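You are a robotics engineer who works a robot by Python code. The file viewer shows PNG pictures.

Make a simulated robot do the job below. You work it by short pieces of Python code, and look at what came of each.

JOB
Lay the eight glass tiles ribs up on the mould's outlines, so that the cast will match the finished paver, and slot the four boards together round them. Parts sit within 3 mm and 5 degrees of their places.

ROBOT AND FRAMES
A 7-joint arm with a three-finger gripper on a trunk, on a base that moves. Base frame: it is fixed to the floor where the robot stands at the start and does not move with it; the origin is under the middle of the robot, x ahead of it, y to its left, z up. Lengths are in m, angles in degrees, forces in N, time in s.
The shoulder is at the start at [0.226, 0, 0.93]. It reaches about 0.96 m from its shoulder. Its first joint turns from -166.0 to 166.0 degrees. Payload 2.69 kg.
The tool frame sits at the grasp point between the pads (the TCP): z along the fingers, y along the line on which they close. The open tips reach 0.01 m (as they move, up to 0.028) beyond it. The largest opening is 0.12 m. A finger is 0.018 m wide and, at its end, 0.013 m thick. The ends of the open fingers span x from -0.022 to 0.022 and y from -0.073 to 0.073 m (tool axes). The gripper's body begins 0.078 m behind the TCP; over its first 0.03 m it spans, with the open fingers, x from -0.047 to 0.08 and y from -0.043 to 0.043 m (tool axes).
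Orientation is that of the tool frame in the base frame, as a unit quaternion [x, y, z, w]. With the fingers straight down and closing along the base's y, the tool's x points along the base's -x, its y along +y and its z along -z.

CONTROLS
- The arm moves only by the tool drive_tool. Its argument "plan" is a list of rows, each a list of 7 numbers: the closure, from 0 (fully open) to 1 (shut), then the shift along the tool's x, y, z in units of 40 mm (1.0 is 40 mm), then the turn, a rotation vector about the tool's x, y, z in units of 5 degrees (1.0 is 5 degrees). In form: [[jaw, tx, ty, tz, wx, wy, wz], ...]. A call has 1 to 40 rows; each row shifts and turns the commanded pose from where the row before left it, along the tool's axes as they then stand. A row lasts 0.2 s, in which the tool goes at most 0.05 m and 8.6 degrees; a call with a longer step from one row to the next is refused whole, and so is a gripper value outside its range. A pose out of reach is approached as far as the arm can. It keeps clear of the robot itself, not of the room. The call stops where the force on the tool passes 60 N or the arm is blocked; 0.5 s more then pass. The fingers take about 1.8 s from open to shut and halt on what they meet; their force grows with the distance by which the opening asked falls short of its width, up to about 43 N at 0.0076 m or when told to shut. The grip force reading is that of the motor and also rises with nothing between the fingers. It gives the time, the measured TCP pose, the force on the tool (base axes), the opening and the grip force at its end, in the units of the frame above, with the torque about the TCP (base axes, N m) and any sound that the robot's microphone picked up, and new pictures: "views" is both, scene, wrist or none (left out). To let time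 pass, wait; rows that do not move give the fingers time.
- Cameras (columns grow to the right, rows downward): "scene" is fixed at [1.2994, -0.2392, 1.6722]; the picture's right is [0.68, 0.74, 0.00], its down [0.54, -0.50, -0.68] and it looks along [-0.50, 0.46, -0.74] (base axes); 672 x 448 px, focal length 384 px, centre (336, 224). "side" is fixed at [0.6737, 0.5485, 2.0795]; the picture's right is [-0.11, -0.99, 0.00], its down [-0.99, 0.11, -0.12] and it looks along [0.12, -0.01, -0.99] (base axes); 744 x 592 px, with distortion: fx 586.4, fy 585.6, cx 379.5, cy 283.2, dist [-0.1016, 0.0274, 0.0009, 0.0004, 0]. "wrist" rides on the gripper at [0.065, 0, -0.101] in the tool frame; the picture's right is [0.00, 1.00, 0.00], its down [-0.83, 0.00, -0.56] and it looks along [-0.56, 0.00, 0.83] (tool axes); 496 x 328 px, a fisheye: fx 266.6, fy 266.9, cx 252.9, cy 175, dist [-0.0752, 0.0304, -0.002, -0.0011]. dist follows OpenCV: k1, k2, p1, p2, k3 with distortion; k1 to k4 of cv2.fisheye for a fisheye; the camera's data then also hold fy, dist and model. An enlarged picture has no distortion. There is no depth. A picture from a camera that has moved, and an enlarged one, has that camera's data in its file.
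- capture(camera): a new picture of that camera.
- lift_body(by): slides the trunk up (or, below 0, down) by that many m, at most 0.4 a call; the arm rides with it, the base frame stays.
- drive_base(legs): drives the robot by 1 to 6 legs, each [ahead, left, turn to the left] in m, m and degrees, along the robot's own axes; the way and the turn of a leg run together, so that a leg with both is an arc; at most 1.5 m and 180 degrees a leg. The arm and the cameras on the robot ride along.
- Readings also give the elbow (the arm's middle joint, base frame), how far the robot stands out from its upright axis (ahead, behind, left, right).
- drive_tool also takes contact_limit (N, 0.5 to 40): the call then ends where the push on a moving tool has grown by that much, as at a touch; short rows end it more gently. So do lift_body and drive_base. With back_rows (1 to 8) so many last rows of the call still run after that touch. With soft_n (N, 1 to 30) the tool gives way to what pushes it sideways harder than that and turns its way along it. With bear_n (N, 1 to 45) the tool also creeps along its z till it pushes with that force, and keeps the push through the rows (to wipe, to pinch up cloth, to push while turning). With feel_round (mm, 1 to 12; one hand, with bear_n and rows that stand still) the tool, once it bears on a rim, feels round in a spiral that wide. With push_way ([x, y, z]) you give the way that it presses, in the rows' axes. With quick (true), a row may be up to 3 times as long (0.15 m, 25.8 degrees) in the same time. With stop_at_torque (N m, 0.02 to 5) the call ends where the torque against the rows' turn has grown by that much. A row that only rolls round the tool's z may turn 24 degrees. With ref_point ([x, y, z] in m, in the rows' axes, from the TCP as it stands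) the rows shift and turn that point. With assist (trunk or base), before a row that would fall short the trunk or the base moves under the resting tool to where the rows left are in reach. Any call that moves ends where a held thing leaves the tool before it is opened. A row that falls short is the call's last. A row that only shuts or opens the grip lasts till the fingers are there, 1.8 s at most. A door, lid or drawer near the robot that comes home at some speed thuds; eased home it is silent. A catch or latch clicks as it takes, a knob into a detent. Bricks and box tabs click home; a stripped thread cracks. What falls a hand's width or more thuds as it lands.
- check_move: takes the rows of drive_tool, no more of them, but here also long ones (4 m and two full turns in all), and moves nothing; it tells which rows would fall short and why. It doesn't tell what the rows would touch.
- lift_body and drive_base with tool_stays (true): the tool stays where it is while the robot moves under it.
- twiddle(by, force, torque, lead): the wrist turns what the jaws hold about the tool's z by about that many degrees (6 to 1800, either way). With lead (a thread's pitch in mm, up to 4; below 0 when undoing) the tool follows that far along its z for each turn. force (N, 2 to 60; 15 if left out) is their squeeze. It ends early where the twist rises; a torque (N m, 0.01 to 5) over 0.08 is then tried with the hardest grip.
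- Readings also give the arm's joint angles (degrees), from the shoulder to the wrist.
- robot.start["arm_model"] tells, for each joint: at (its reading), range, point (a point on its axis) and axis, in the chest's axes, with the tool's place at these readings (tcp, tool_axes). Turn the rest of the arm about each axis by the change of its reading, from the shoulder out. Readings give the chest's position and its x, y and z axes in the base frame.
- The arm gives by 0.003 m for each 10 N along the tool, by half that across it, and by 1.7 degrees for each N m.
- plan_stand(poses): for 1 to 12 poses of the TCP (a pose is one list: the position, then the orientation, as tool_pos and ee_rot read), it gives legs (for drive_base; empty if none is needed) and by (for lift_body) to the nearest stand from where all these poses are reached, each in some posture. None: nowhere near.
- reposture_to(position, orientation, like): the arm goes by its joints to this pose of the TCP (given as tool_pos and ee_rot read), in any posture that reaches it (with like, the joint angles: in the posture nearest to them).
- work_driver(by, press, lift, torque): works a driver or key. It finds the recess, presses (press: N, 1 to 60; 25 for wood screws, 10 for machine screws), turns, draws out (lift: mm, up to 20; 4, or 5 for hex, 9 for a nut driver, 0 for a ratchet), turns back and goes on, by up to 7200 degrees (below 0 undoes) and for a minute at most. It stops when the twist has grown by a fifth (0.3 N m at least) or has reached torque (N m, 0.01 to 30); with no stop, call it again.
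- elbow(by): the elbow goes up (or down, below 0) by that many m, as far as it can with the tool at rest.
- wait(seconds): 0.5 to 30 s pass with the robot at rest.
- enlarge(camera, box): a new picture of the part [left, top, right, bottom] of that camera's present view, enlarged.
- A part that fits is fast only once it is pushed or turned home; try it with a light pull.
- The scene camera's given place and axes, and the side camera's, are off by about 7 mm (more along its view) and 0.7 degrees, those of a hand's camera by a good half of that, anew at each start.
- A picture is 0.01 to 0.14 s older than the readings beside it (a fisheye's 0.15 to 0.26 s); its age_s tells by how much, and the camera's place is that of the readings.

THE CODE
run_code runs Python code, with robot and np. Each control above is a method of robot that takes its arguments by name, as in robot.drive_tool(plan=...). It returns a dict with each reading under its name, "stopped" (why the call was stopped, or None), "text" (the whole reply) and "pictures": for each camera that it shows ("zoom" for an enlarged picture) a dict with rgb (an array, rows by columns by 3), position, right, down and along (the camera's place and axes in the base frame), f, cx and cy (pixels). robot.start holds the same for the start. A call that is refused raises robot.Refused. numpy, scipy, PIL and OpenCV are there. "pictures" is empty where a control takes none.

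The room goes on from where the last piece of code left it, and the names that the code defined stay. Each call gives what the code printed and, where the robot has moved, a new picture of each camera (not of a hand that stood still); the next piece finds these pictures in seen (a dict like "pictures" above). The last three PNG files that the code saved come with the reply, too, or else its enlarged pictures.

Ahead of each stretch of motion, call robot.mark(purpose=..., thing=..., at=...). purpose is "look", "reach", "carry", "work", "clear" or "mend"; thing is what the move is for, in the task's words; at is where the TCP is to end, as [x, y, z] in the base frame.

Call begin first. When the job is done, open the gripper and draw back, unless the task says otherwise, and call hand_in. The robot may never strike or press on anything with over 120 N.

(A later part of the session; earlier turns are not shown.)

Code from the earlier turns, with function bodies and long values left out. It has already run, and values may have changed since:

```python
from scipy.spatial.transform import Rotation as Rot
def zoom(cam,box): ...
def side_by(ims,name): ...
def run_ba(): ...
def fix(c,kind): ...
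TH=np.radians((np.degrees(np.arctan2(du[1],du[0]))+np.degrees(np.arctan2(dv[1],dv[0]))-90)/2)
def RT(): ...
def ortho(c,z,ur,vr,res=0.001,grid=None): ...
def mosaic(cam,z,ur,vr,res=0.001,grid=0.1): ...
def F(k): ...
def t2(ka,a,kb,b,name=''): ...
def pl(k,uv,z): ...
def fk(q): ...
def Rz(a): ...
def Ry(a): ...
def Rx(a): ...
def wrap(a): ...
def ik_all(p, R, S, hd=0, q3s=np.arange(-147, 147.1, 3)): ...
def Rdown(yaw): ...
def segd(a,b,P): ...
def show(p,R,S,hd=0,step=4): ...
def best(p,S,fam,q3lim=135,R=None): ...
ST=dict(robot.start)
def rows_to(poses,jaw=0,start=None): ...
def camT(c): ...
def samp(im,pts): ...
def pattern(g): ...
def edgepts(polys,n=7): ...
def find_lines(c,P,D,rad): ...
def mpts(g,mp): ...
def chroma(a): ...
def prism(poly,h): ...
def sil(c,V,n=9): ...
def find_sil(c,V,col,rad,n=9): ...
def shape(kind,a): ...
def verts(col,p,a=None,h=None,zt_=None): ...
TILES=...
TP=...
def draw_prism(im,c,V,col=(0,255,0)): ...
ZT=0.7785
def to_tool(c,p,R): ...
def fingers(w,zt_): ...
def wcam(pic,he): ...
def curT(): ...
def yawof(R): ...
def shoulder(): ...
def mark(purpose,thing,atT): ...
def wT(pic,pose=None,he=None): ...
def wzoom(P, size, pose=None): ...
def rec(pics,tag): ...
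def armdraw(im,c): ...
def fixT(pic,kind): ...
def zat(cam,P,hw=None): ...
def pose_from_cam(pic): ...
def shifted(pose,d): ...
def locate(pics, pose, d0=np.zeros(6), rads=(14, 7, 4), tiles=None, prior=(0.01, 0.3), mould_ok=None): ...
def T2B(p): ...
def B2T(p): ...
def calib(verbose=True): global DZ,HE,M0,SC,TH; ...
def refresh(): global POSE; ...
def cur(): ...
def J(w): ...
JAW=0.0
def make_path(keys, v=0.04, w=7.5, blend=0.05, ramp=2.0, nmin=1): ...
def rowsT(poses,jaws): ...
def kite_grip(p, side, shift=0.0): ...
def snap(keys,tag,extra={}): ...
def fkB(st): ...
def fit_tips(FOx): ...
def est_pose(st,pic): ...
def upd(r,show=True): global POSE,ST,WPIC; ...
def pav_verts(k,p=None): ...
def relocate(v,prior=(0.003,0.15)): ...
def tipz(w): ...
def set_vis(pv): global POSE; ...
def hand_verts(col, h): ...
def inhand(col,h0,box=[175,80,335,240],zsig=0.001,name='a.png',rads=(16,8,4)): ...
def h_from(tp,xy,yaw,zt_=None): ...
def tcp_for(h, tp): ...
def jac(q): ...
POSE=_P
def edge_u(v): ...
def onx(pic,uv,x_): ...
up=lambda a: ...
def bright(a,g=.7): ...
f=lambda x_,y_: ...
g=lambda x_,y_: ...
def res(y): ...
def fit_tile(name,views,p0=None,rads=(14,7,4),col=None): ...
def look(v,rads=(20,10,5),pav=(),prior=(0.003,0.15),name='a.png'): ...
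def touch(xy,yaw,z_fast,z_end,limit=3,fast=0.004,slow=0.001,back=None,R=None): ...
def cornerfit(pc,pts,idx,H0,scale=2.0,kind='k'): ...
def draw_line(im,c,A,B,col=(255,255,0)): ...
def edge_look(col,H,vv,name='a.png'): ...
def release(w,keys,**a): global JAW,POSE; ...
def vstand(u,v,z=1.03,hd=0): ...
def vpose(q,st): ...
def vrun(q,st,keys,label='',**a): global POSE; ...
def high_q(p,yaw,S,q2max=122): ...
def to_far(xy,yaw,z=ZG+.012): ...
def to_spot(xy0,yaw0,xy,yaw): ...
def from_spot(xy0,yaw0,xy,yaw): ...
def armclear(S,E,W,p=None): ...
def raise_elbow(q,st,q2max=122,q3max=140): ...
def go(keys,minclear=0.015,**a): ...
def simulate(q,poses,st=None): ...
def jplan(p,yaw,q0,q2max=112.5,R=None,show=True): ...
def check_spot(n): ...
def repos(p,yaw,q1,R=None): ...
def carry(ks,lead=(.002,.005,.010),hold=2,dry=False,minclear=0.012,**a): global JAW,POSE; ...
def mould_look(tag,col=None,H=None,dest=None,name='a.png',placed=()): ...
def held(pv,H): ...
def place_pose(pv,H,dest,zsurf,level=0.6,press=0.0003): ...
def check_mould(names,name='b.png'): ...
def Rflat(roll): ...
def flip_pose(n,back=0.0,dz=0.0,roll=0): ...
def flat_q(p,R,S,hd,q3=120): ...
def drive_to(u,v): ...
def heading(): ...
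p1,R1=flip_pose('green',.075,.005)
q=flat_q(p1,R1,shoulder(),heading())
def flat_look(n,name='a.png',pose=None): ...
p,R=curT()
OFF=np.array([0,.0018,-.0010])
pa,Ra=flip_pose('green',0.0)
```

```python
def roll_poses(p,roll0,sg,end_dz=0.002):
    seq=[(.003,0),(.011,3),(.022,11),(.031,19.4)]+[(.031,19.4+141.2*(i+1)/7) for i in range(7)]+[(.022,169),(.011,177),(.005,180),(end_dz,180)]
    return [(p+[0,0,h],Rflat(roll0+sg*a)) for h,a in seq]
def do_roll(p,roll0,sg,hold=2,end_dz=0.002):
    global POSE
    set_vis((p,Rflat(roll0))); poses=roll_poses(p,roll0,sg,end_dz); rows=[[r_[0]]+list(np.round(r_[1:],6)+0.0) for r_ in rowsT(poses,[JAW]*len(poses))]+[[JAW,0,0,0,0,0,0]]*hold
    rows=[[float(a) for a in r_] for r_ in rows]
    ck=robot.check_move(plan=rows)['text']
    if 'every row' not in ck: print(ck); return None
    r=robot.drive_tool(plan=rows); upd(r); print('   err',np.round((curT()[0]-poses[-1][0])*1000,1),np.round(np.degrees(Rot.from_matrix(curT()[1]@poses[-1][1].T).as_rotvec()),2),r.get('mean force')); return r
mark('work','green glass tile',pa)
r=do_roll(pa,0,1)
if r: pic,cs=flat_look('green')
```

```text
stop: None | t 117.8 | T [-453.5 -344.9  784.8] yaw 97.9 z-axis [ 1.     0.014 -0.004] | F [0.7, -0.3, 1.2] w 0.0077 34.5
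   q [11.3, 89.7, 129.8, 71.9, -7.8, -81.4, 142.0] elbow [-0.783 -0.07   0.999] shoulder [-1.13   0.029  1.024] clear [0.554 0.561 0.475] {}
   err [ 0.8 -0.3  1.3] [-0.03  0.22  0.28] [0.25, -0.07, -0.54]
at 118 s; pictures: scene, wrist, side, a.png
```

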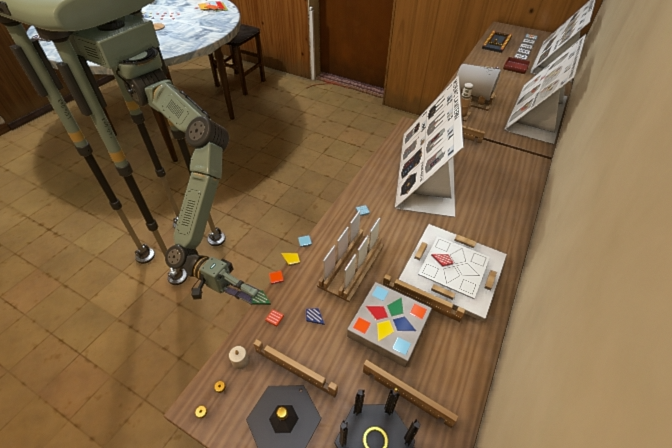

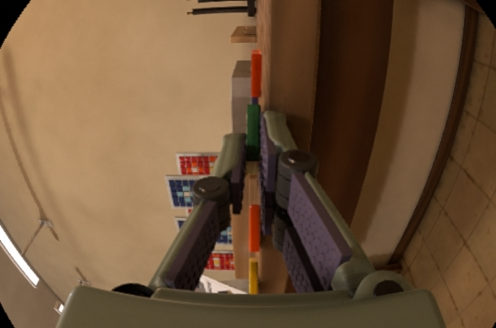

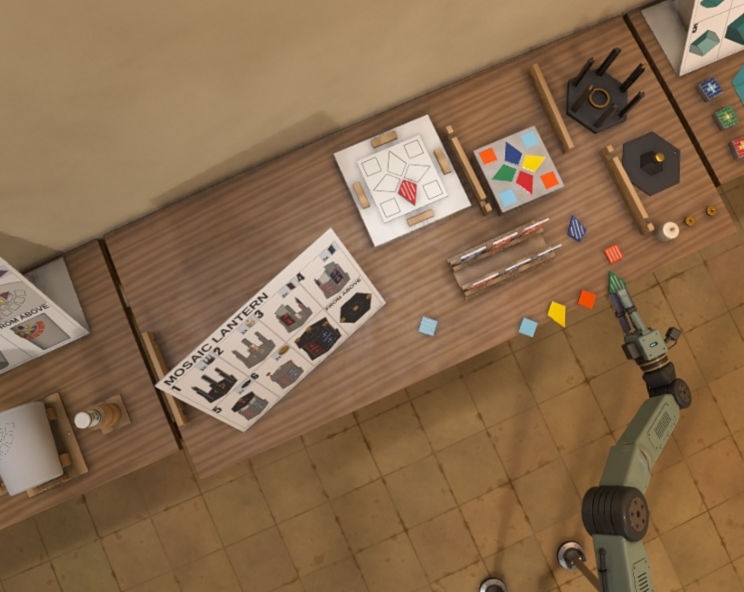

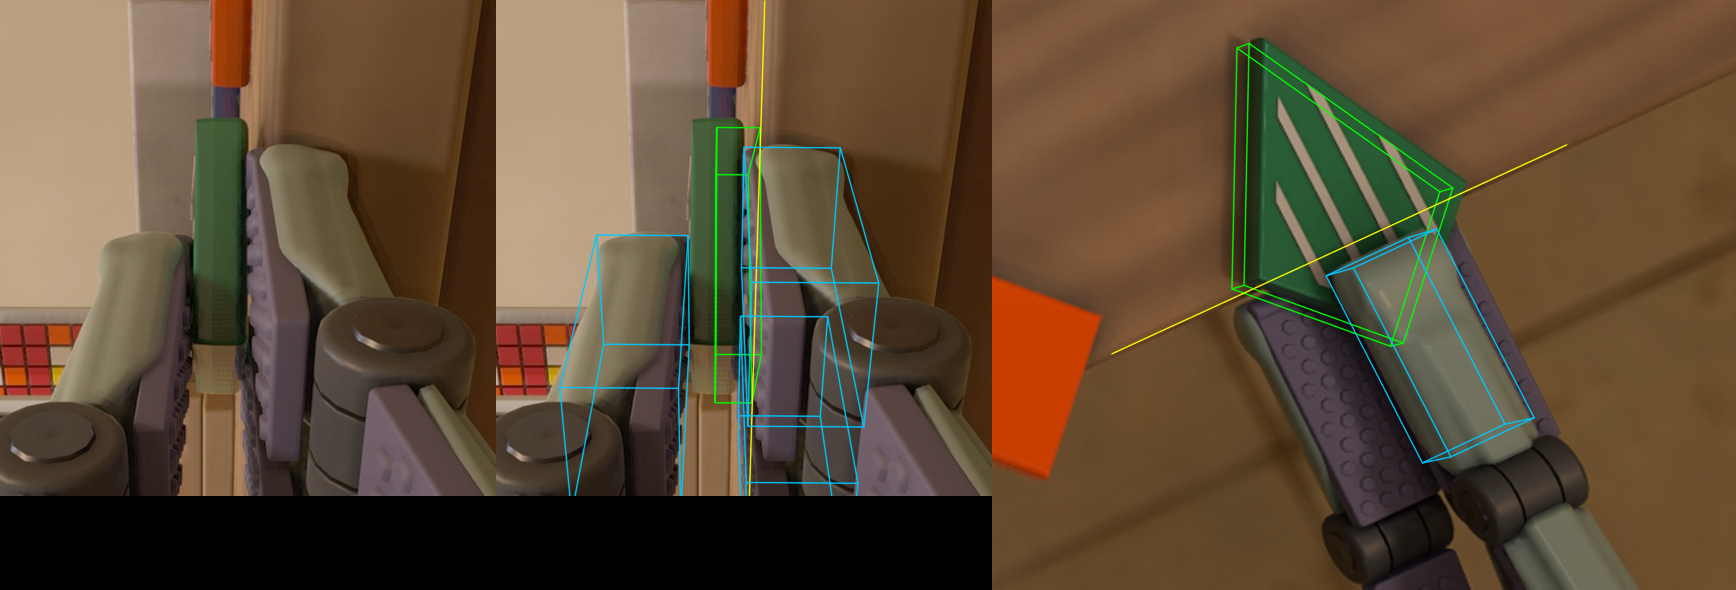

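```python
def flat_next(p,roll,n_next,dz=-0.002,clear=0.028,off=np.zeros(3)):
    # p: believed pose now; lower, open, back out, go across and in again
    global JAW,POSE
    R=Rflat(roll); set_vis((p,R)); pd=p+[0,0,dz]
    rows=rowsT([((p+pd)/2,R),(pd,R)],[JAW]*2)+[[JAW,0,0,0,0,0,0]]; JAW=J(.022); rows+=[[JAW,0,0,0,0,0,0]]
    set_vis((pd,R)); out=pd-[clear,0,0]; ks=[(out,R)]
    if n_next: ks+=[(flip_pose(n_next,clear)[0]+off,R),(flip_pose(n_next,.008)[0]+off,R)]
    poses,jaws=make_path(ks,v=.02,blend=.01,ramp=1.5); rows+=rowsT(poses,jaws)+[[JAW,0,0,0,0,0,0]]*(2 if n_next else 0)
    ck=robot.check_move(plan=rows)['text']; assert 'every row' in ck,ck
    r=robot.drive_tool(plan=rows); upd(r); print('   err',np.round((curT()[0]-poses[-1][0])*1000,1)); return poses[-1][0]
mark('reach','orange glass tile',flip_pose('orange2')[0])
pb=flat_next(pa+[0,0,.002],180,'orange2',dz=-.0021)
set_vis((pb,Rflat(180)))
pic,cs=flat_look('orange2')
```

```text
stop: None | t 121.0 | T [-463.2 -271.6  782.7] yaw 140.0 z-axis [ 1.     0.014 -0.003] | F [0.1, -0.1, 0.0] w 0.0219 0.1
   q [0.1, 91.3, 129.5, 85.2, -1.8, -85.1, 140.5] elbow [-0.769 -0.002  1.007] shoulder [-1.13   0.029  1.024] clear [0.523 0.528 0.411] {}
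   err [-0.2 -1.5  1.2]
at 121 s; pictures: scene, wrist, side, a.png
```

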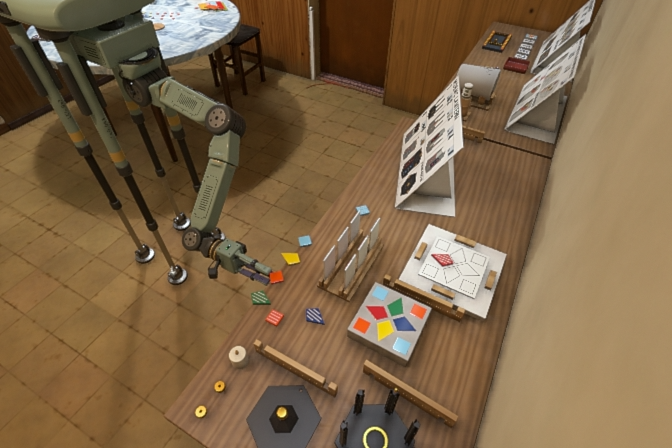

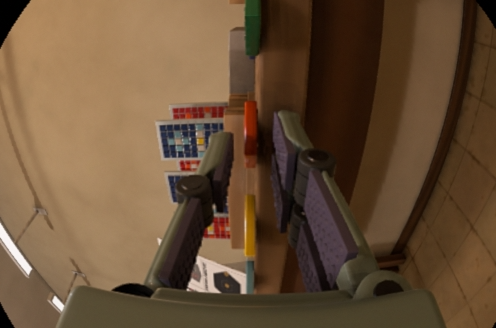

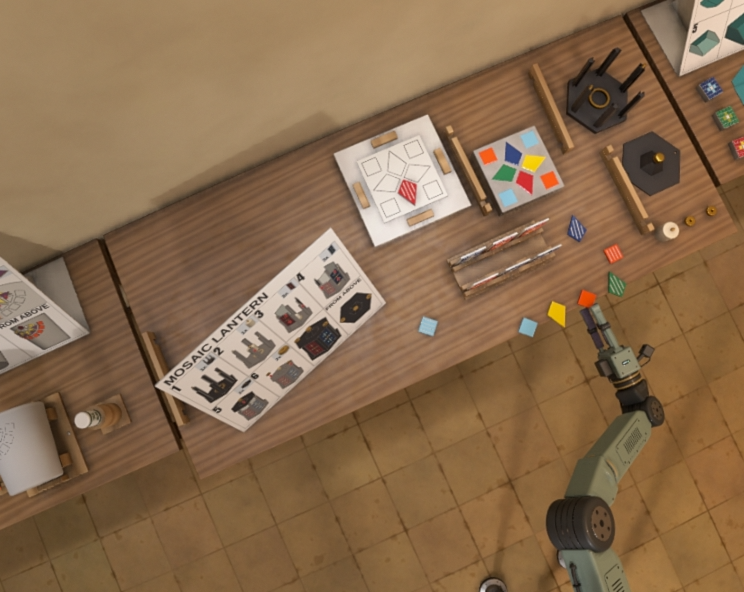

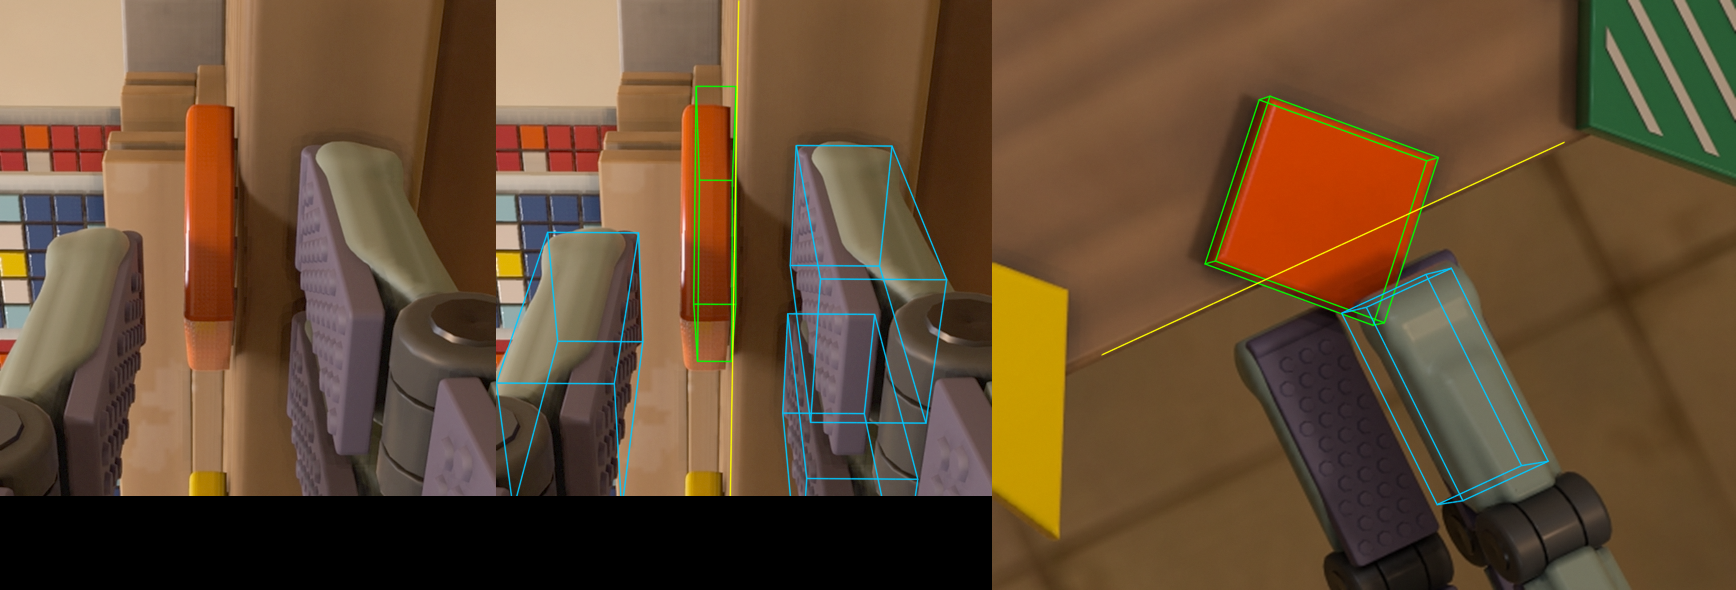

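```python
set_vis((pb+[0,-.0027,-.0015],Rflat(180)))
pa,Ra=flip_pose('orange2',0.0,0,180)
r=go([(pa,Ra)],v=.005,ramp=1,hold=1,then_jaw=J(.0042),trust=1.0)
pic,cs=flat_look('orange2','b.png')
assert abs(ST['gripper_width']-.0077)<.001 and np.linalg.norm(ST['mean force'])<3
mark('work','orange glass tile',pa)
r=do_roll(pa,180,-1)
if r: pic,cs=flat_look('orange2')
```

```text
stop: None | t 123.0 | T [-454.4 -268.4  783.8] yaw 131.7 z-axis [ 1.     0.014 -0.004] | F [-0.7, -0.2, 0.0] w 0.0078 33.9
   q [-0.3, 91.4, 129.6, 84.3, -1.7, -83.7, 140.5] elbow [-0.768  0.002  1.008] shoulder [-1.13   0.029  1.024] clear [0.521 0.524 0.405] {}
   6 rows, err [0.6 1.6 2.3] [-0.2   0.22  0.25] mean F [0.08, -0.02, 0.04]
stop: None | t 126.5 | T [-456.3 -267.9  785.3] yaw -118.2 z-axis [ 1.     0.007 -0.001] | F [1.2, -0.3, -0.2] w 0.0078 33.4
   q [-13.3, 50.4, 83.7, 84.8, 39.3, -69.2, 1.8] elbow [-0.849  0.06   0.797] shoulder [-1.131  0.029  1.026] clear [0.533 0.539 0.405] {}
   err [-1.3  2.2  1.8] [ 0.04  0.07 -0.15] [-0.26, -0.26, -0.67]
at 127 s; pictures: scene, wrist, side, b.png, a.png
```

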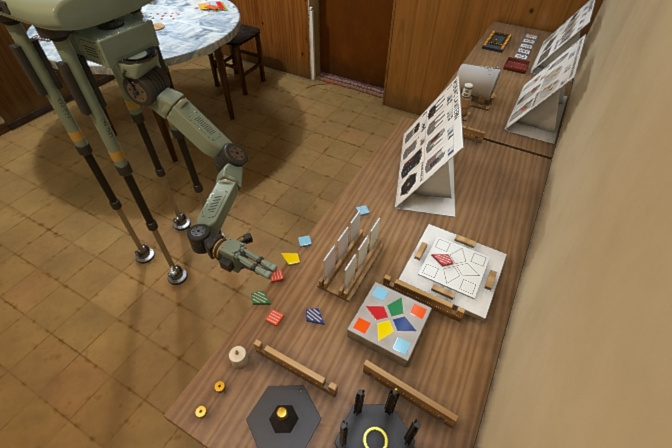

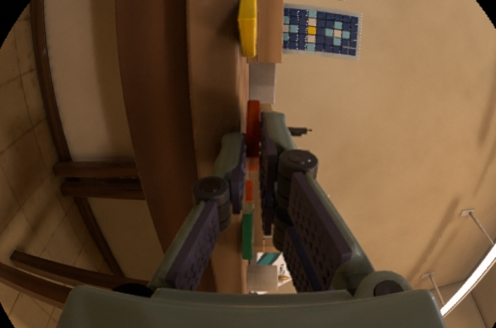

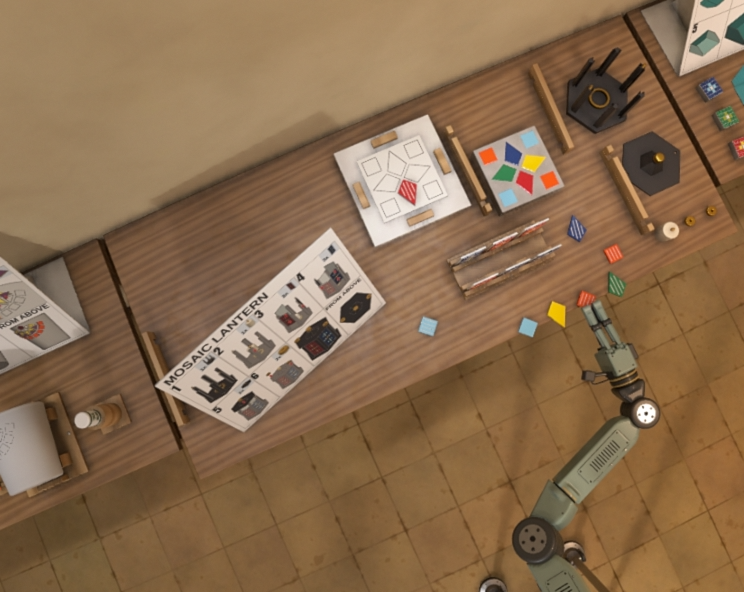

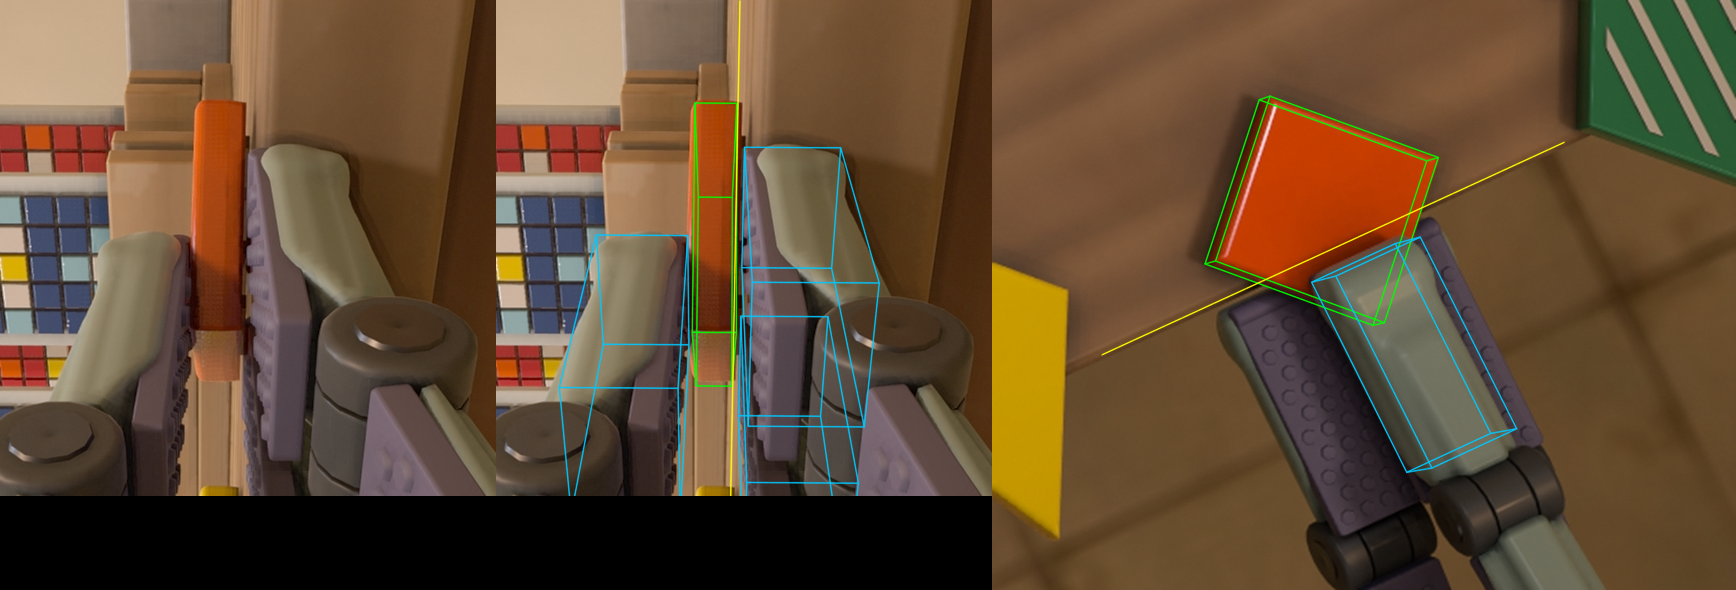

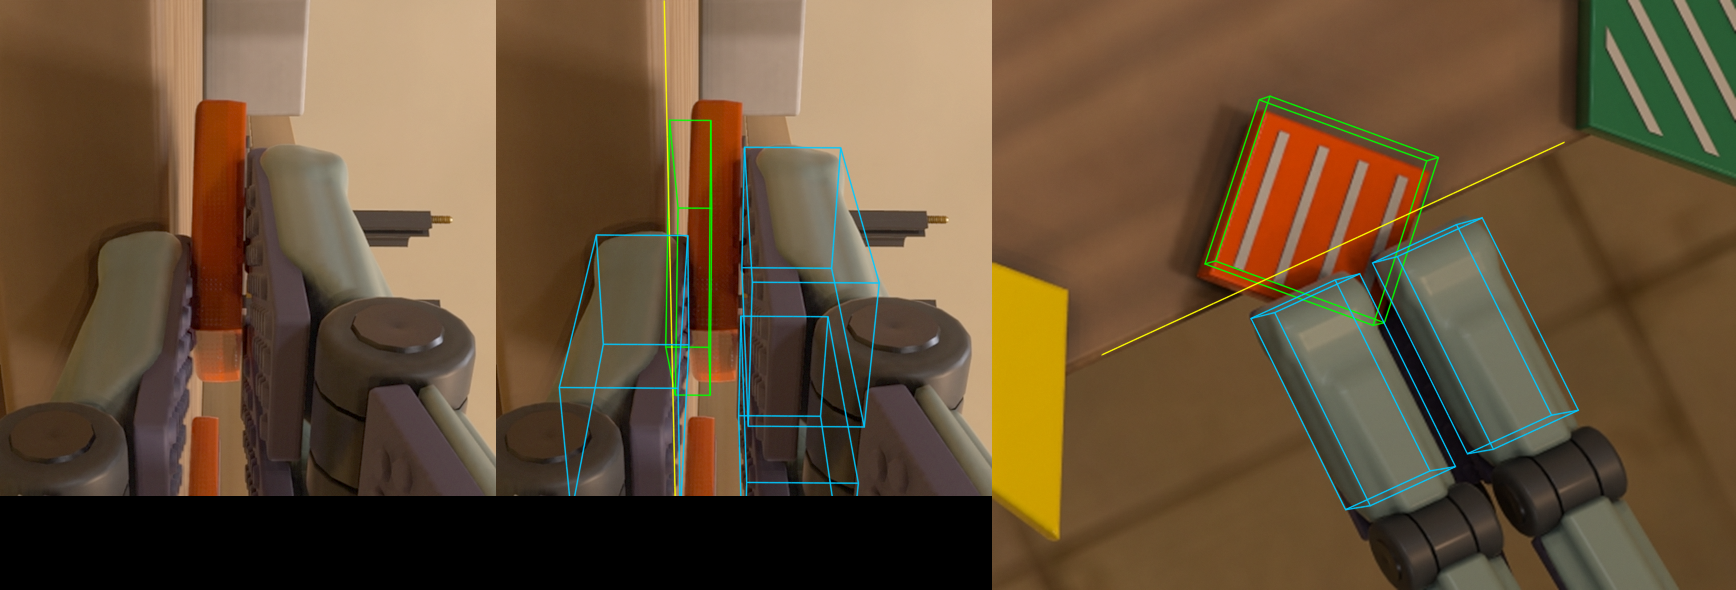

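```python
TK=0.007; ZT=0.778; ZG=0.807
def flat_wide(name='a.png',pose=None,names=('green','orange2','yellow','lb2')):
    ims=[]
    for box in ([215,0,295,80],[215,80,295,160],[215,200,295,280]):
        pic=zoom('wrist',box); im=bright(pic['rgb']); c=wT(pic,pose)
        for n in names:
            V=verts(TILES[n][0],TP[n])
            if ((V-c['position'])@c['along']).min()>.03: draw_prism(im,c,V)
        ims.append(im)
    side_by(ims,name)
flat_wide(); print(curT()[0])
```

```text
[-0.4563 -0.2679  0.7853]
at 127 s; pictures: a.png
```

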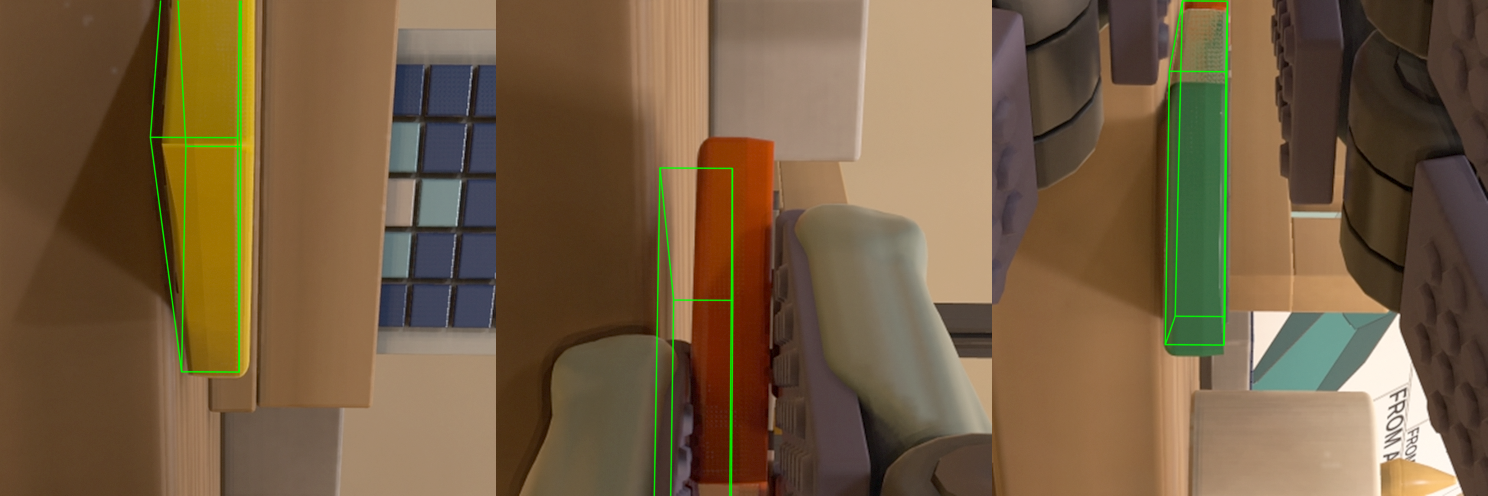

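```python
def flip_pose(n,back=0.0,dz=0.0,roll=0):
    vv=TP[n][1]; return np.array([edge_u(vv)-0.0035-0.0272-back,vv,ZT+.00385+dz]),Rflat(roll)
def flat_next(p,roll,n_next,d,clear=0.007):
    global JAW,POSE
    R=Rflat(roll); set_vis((p,R)); pd=p+d
    rows=rowsT([(p+np.array(d)*[1,1,.5],R),(pd,R)],[JAW]*2)+[[JAW,0,0,0,0,0,0]]; JAW=J(.022); rows+=[[JAW,0,0,0,0,0,0]]
    set_vis((pd,R))
    if n_next: ks=[(pd+[-clear,.008,0],R),(flip_pose(n_next,clear)[0],R)]
    else: ks=[(pd-[.06,0,0],R)]
    poses,jaws=make_path(ks,v=.02,blend=.008,ramp=1.5); rows+=rowsT(poses,jaws)+[[JAW,0,0,0,0,0,0]]*(2 if n_next else 0)
    ck=robot.check_move(plan=rows)['text']; assert 'every row' in ck,ck
    r=robot.drive_tool(plan=rows); upd(r); print('   err',np.round((curT()[0]-poses[-1][0])*1000,1)); return poses[-1][0]
mark('reach','yellow glass tile',flip_pose('yellow')[0])
pb=flat_next(curT()[0],0,'yellow',[.0015,0,-.0033])
pic,cs=flat_look('yellow')
```

```text
stop: None | t 129.2 | T [-461.1 -195.9  782. ] yaw 174.1 z-axis [1.    0.007 0.   ] | F [0.1, 0.2, 0.1] w 0.0219 0.0
   q [-27.3, 48.0, 89.1, 93.8, 40.4, -65.5, 3.7] elbow [-0.875  0.122  0.783] shoulder [-1.13   0.029  1.027] clear [0.538 0.511 0.343] {}
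   err [ 1.5 -0.8  0.2]
at 129 s; pictures: scene, wrist, side, a.png
```

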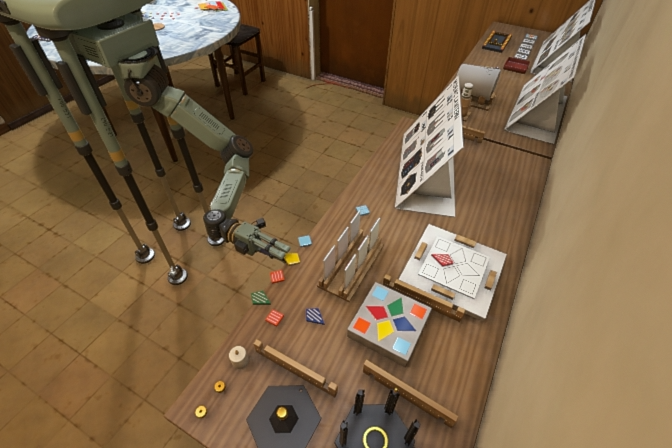

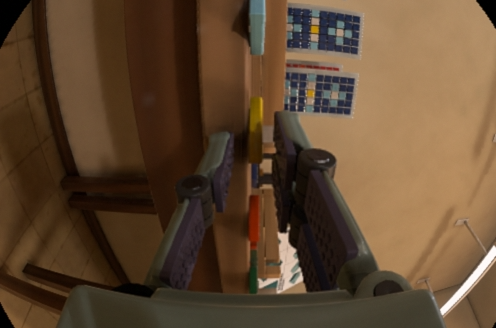

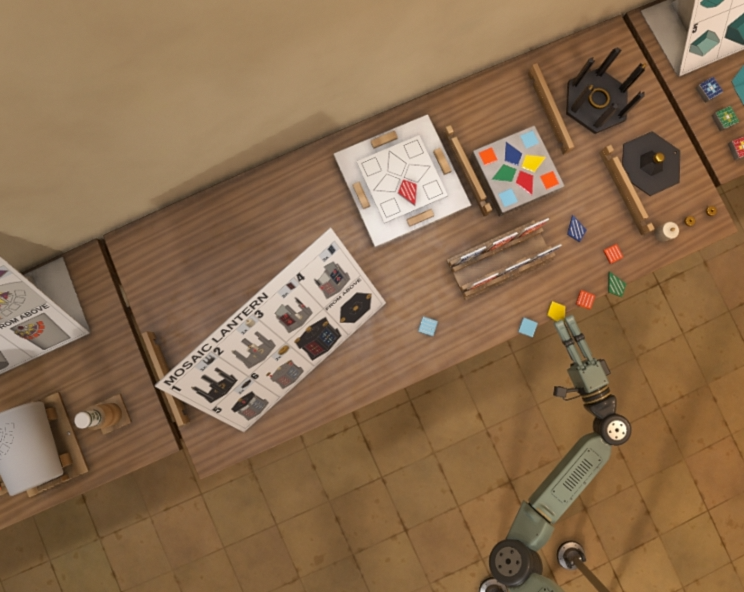

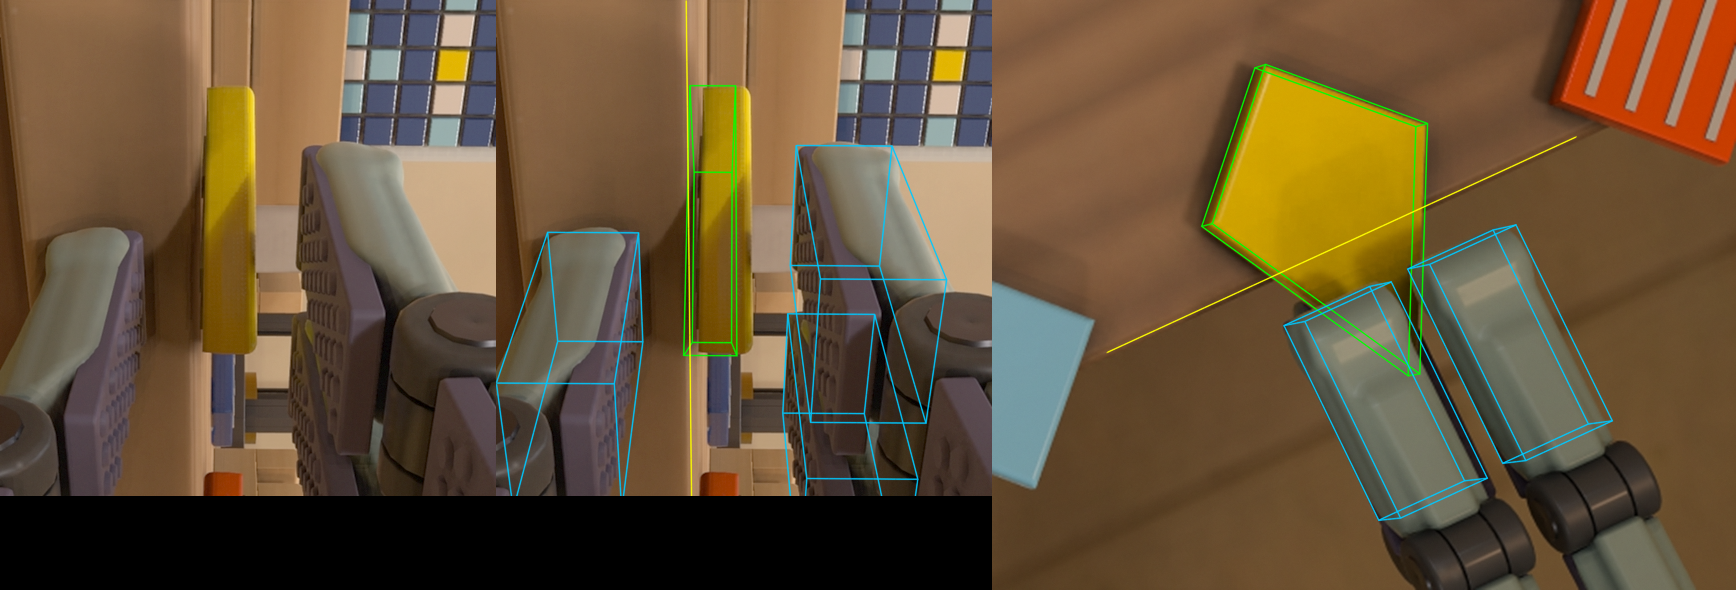

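```python
p,R=curT(); set_vis((np.r_[p[:2],ZT+.00385-.0008],Rflat(0)))
pa,Ra=flip_pose('yellow',0.0,0,0)
r=go([(pa,Ra)],v=.005,ramp=1,hold=1,then_jaw=J(.0042),trust=1.0)
pic,cs=flat_look('yellow','b.png')
assert abs(ST['gripper_width']-.0077)<.001 and np.linalg.norm(ST['mean force'])<3
mark('work','yellow glass tile',pa)
r=do_roll(pa,0,1)
if r: pic,cs=flat_look('yellow'); flat_wide('c.png')
```

```text
stop: None | t 131.1 | T [-456.8 -194.4  782.7] yaw 177.4 z-axis [1.    0.007 0.   ] | F [0.6, -0.5, 0.4] w 0.0082 33.7
   q [-27.0, 48.3, 88.5, 93.1, 40.1, -65.0, 3.6] elbow [-0.872  0.12   0.783] shoulder [-1.13   0.029  1.027] clear [0.535 0.507 0.34 ] {}
   6 rows, err [-1.1  0.8  0.9] [ 0.01 -0.   -0.12] mean F [-0.12, -0.03, 0.05]
stop: None | t 134.7 | T [-456.4 -195.1  786.4] yaw 124.0 z-axis [ 1.     0.013 -0.002] | F [-0.4, 0.7, -0.9] w 0.0082 33.4
   q [-10.3, 94.3, 130.9, 93.9, 2.8, -84.0, 138.7] elbow [-0.77   0.065  1.022] shoulder [-1.13   0.028  1.018] clear [0.51  0.501 0.34 ] {}
   err [-0.8  0.   2.5] [-0.09  0.14  0.24] [-0.21, -0.59, -0.71]
at 135 s; pictures: scene, wrist, side, b.png, a.png, c.png
```

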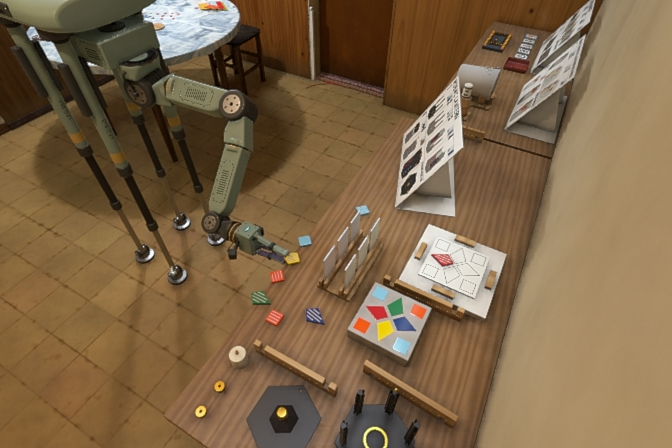

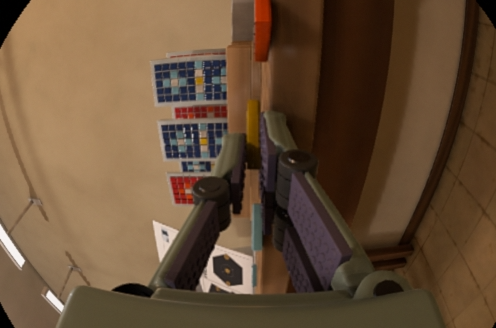

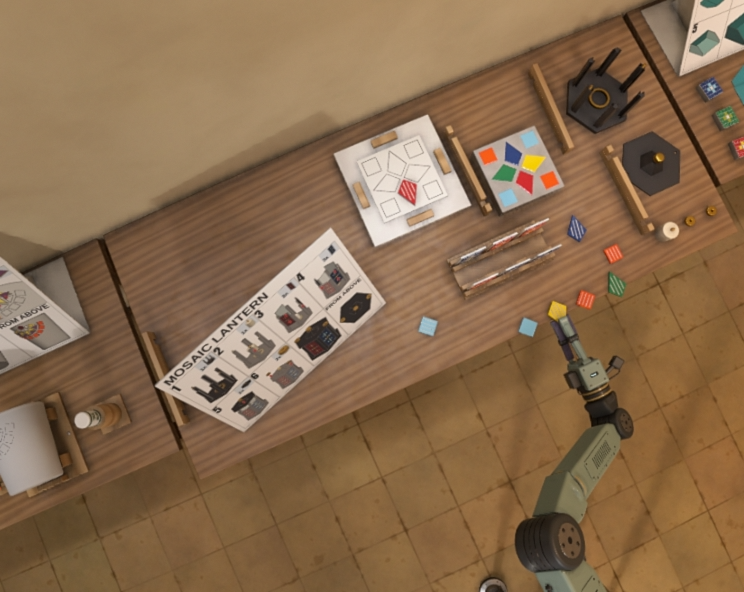

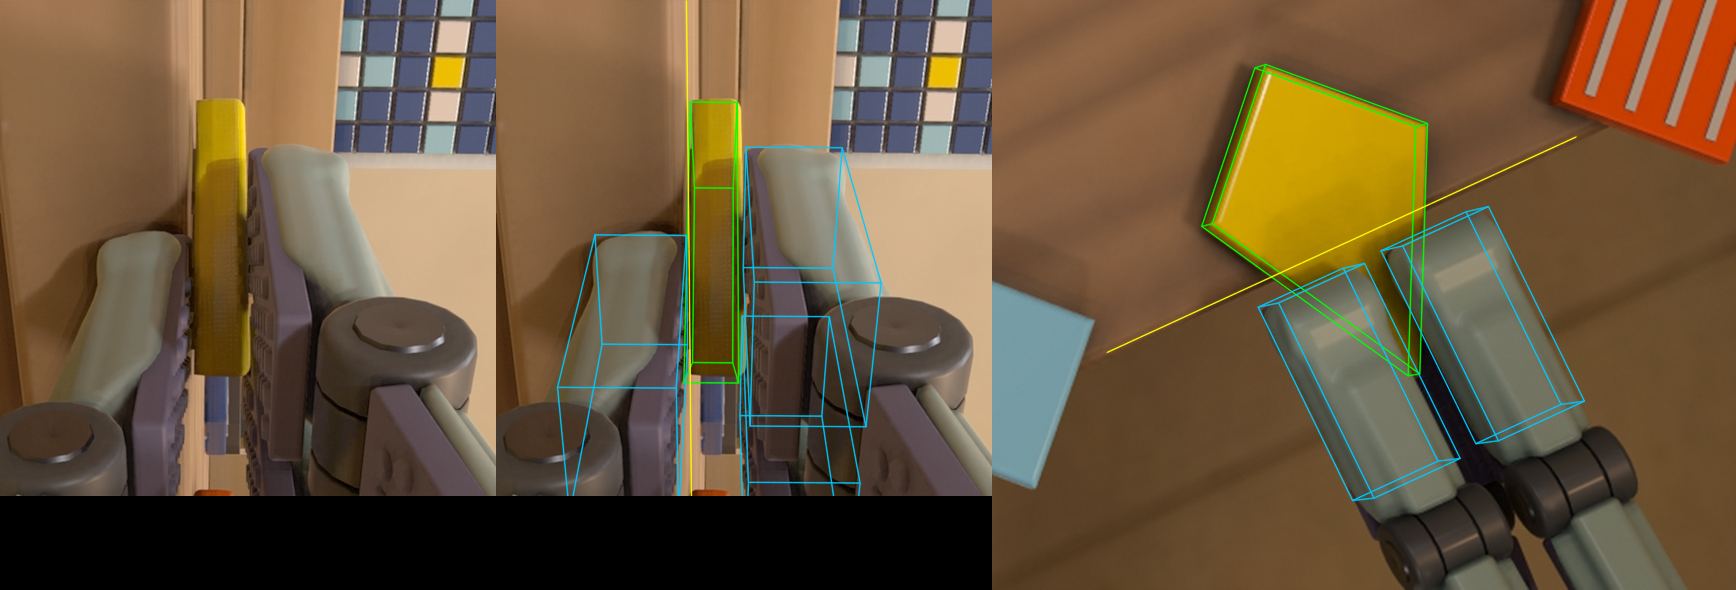

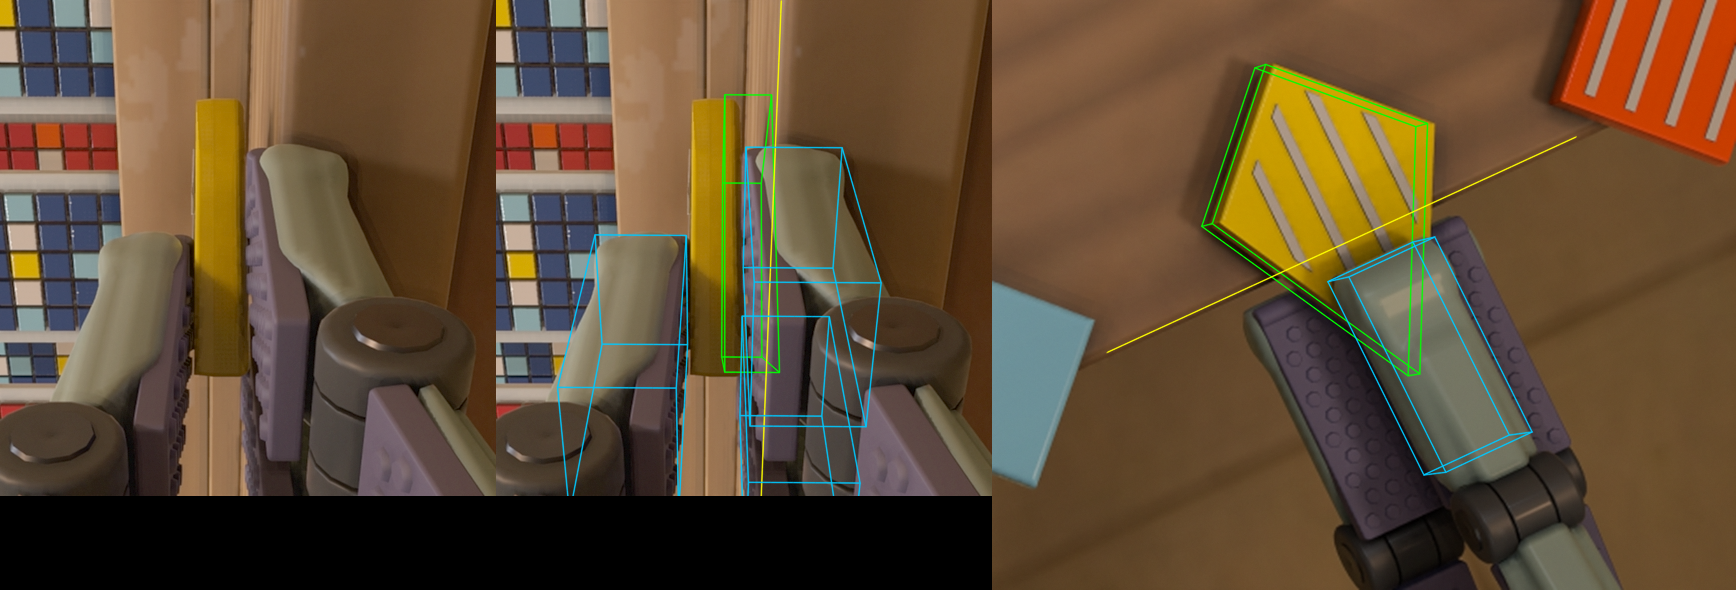

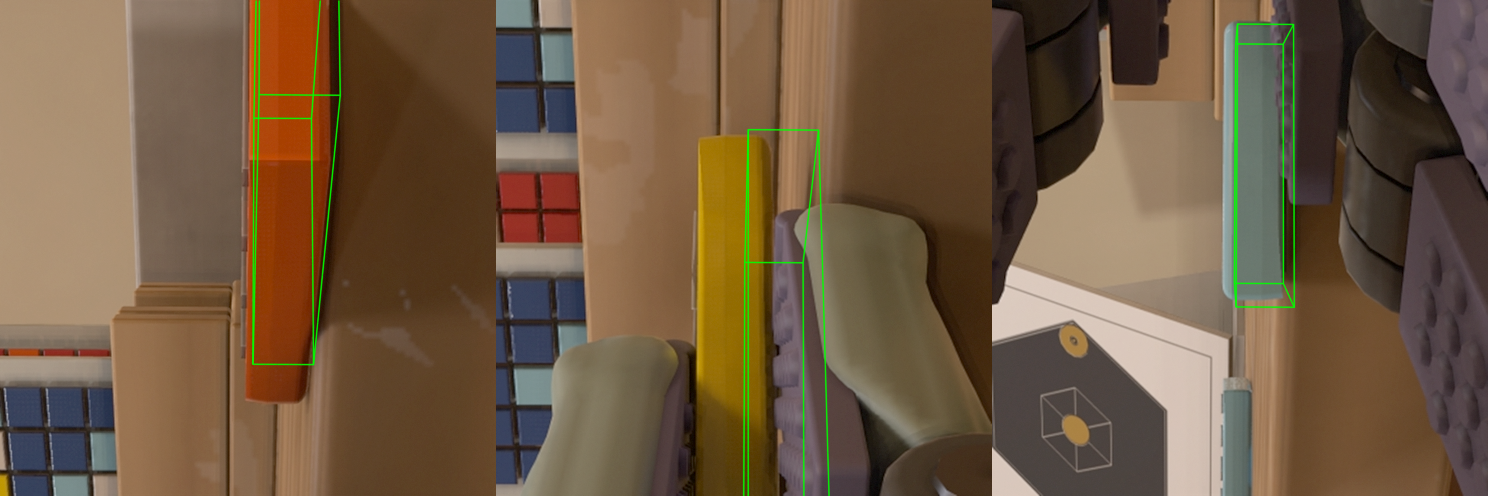

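```python
mark('reach','light blue glass tile',flip_pose('lb2')[0])
pb=flat_next(curT()[0]-[0,0,.0008],180,'lb2',[.0003,0,-.0036])
pic,cs=flat_look('lb2')
```

```text
stop: None | t 137.3 | T [-462.1 -119.2  782.8] yaw 135.4 z-axis [ 1.     0.012 -0.003] | F [-0.4, 0.4, -0.6] w 0.0222 0.0
   q [-21.0, 97.2, 131.8, 102.3, 8.1, -82.5, 137.3] elbow [-0.781  0.134  1.026] shoulder [-1.13   0.028  1.005] clear [0.501 0.47  0.279] {}
   err [1.3 1.  0.9]
at 137 s; pictures: scene, wrist, side, a.png
```

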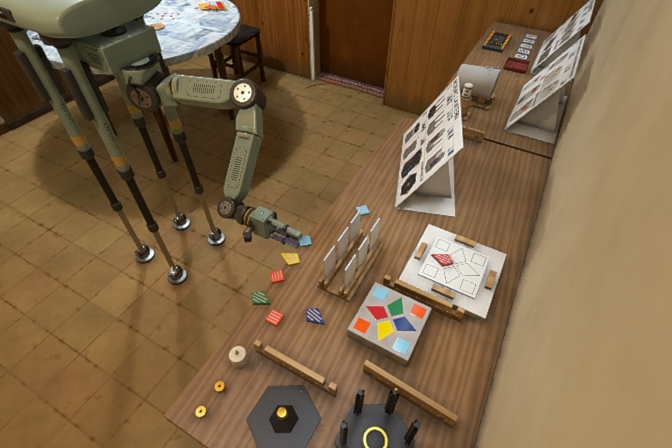

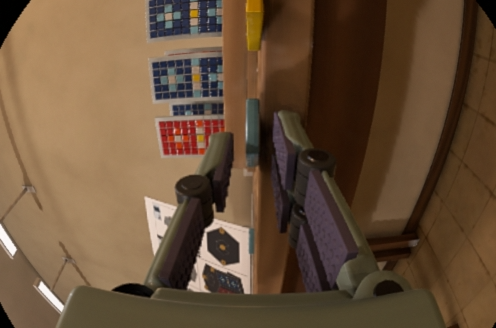

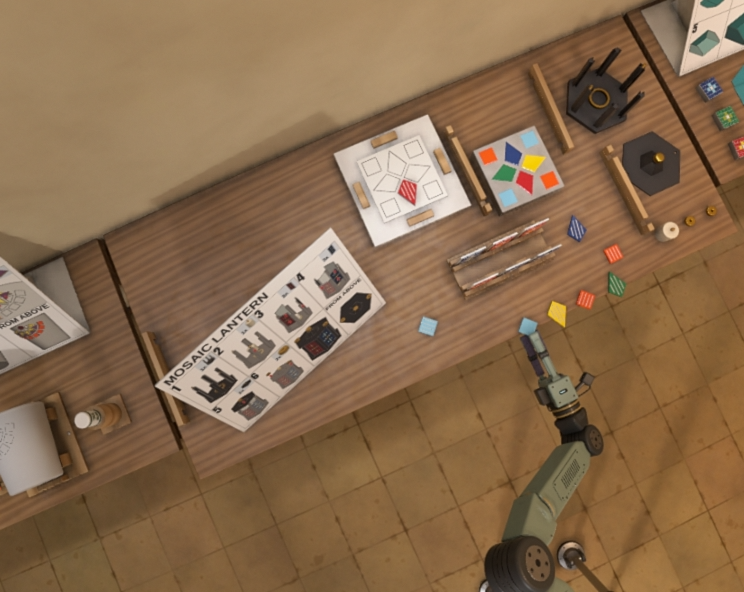

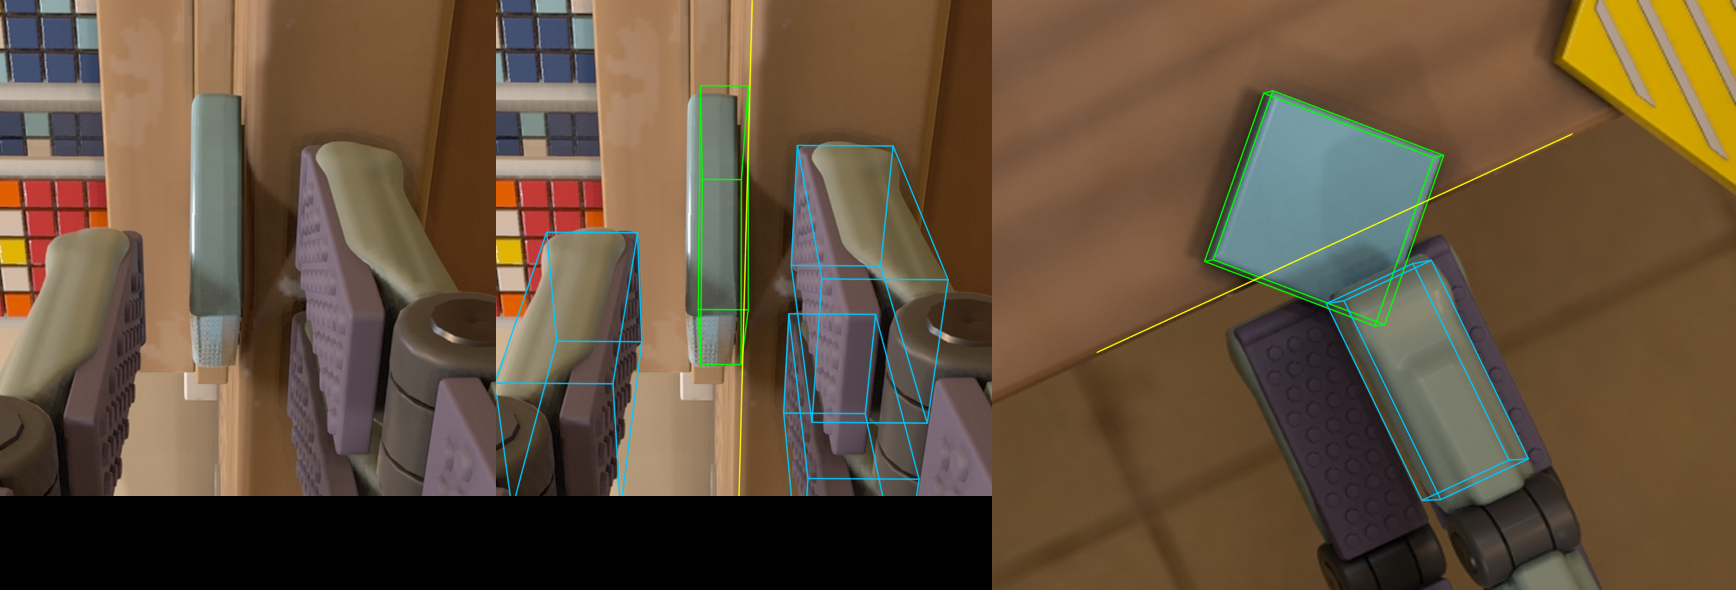

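```python
p,R=curT(); set_vis((np.r_[p[0],p[1]-.0012,ZT+.00385-.0006],Rflat(180)))
pa,Ra=flip_pose('lb2',0.0,0,180)
r=go([(pa,Ra)],v=.005,ramp=1,hold=1,then_jaw=J(.0042),trust=1.0)
pic,cs=flat_look('lb2','b.png')
assert abs(ST['gripper_width']-.0077)<.001 and np.linalg.norm(ST['mean force'])<3
mark('work','light blue glass tile',pa)
r=do_roll(pa,180,-1)
if r: pic,cs=flat_look('lb2'); flat_wide('c.png',names=('yellow','orange2','lb1'))
```

```text
stop: None | t 139.3 | T [-456.9 -119.4  783. ] yaw 151.4 z-axis [ 1.     0.015 -0.002] | F [0.7, -0.4, -0.4] w 0.0078 33.7
   q [-20.8, 97.0, 131.7, 101.3, 8.1, -81.8, 137.2] elbow [-0.786  0.133  1.027] shoulder [-1.13   0.028  1.005] clear [0.505 0.466 0.276] {}
   6 rows, err [-0.5  0.9  1.2] [-0.16  0.09  0.31] mean F [-0.02, 0.14, 0.53]
stop: None | t 142.8 | T [-457.9 -121.7  784.1] yaw 150.6 z-axis [1.    0.012 0.002] | F [-0.1, 0.5, -0.3] w 0.0078 32.4
   q [-39.7, 42.6, 86.2, 101.5, 39.3, -56.9, 13.3] elbow [-0.919  0.159  0.741] shoulder [-1.13   0.029  1.004] clear [0.568 0.467 0.279] {}
   err [-1.5 -1.5  0.2] [ 0.15 -0.08  0.16] [0.09, 0.1, -0.11]
at 143 s; pictures: scene, wrist, side, b.png, a.png, c.png
```

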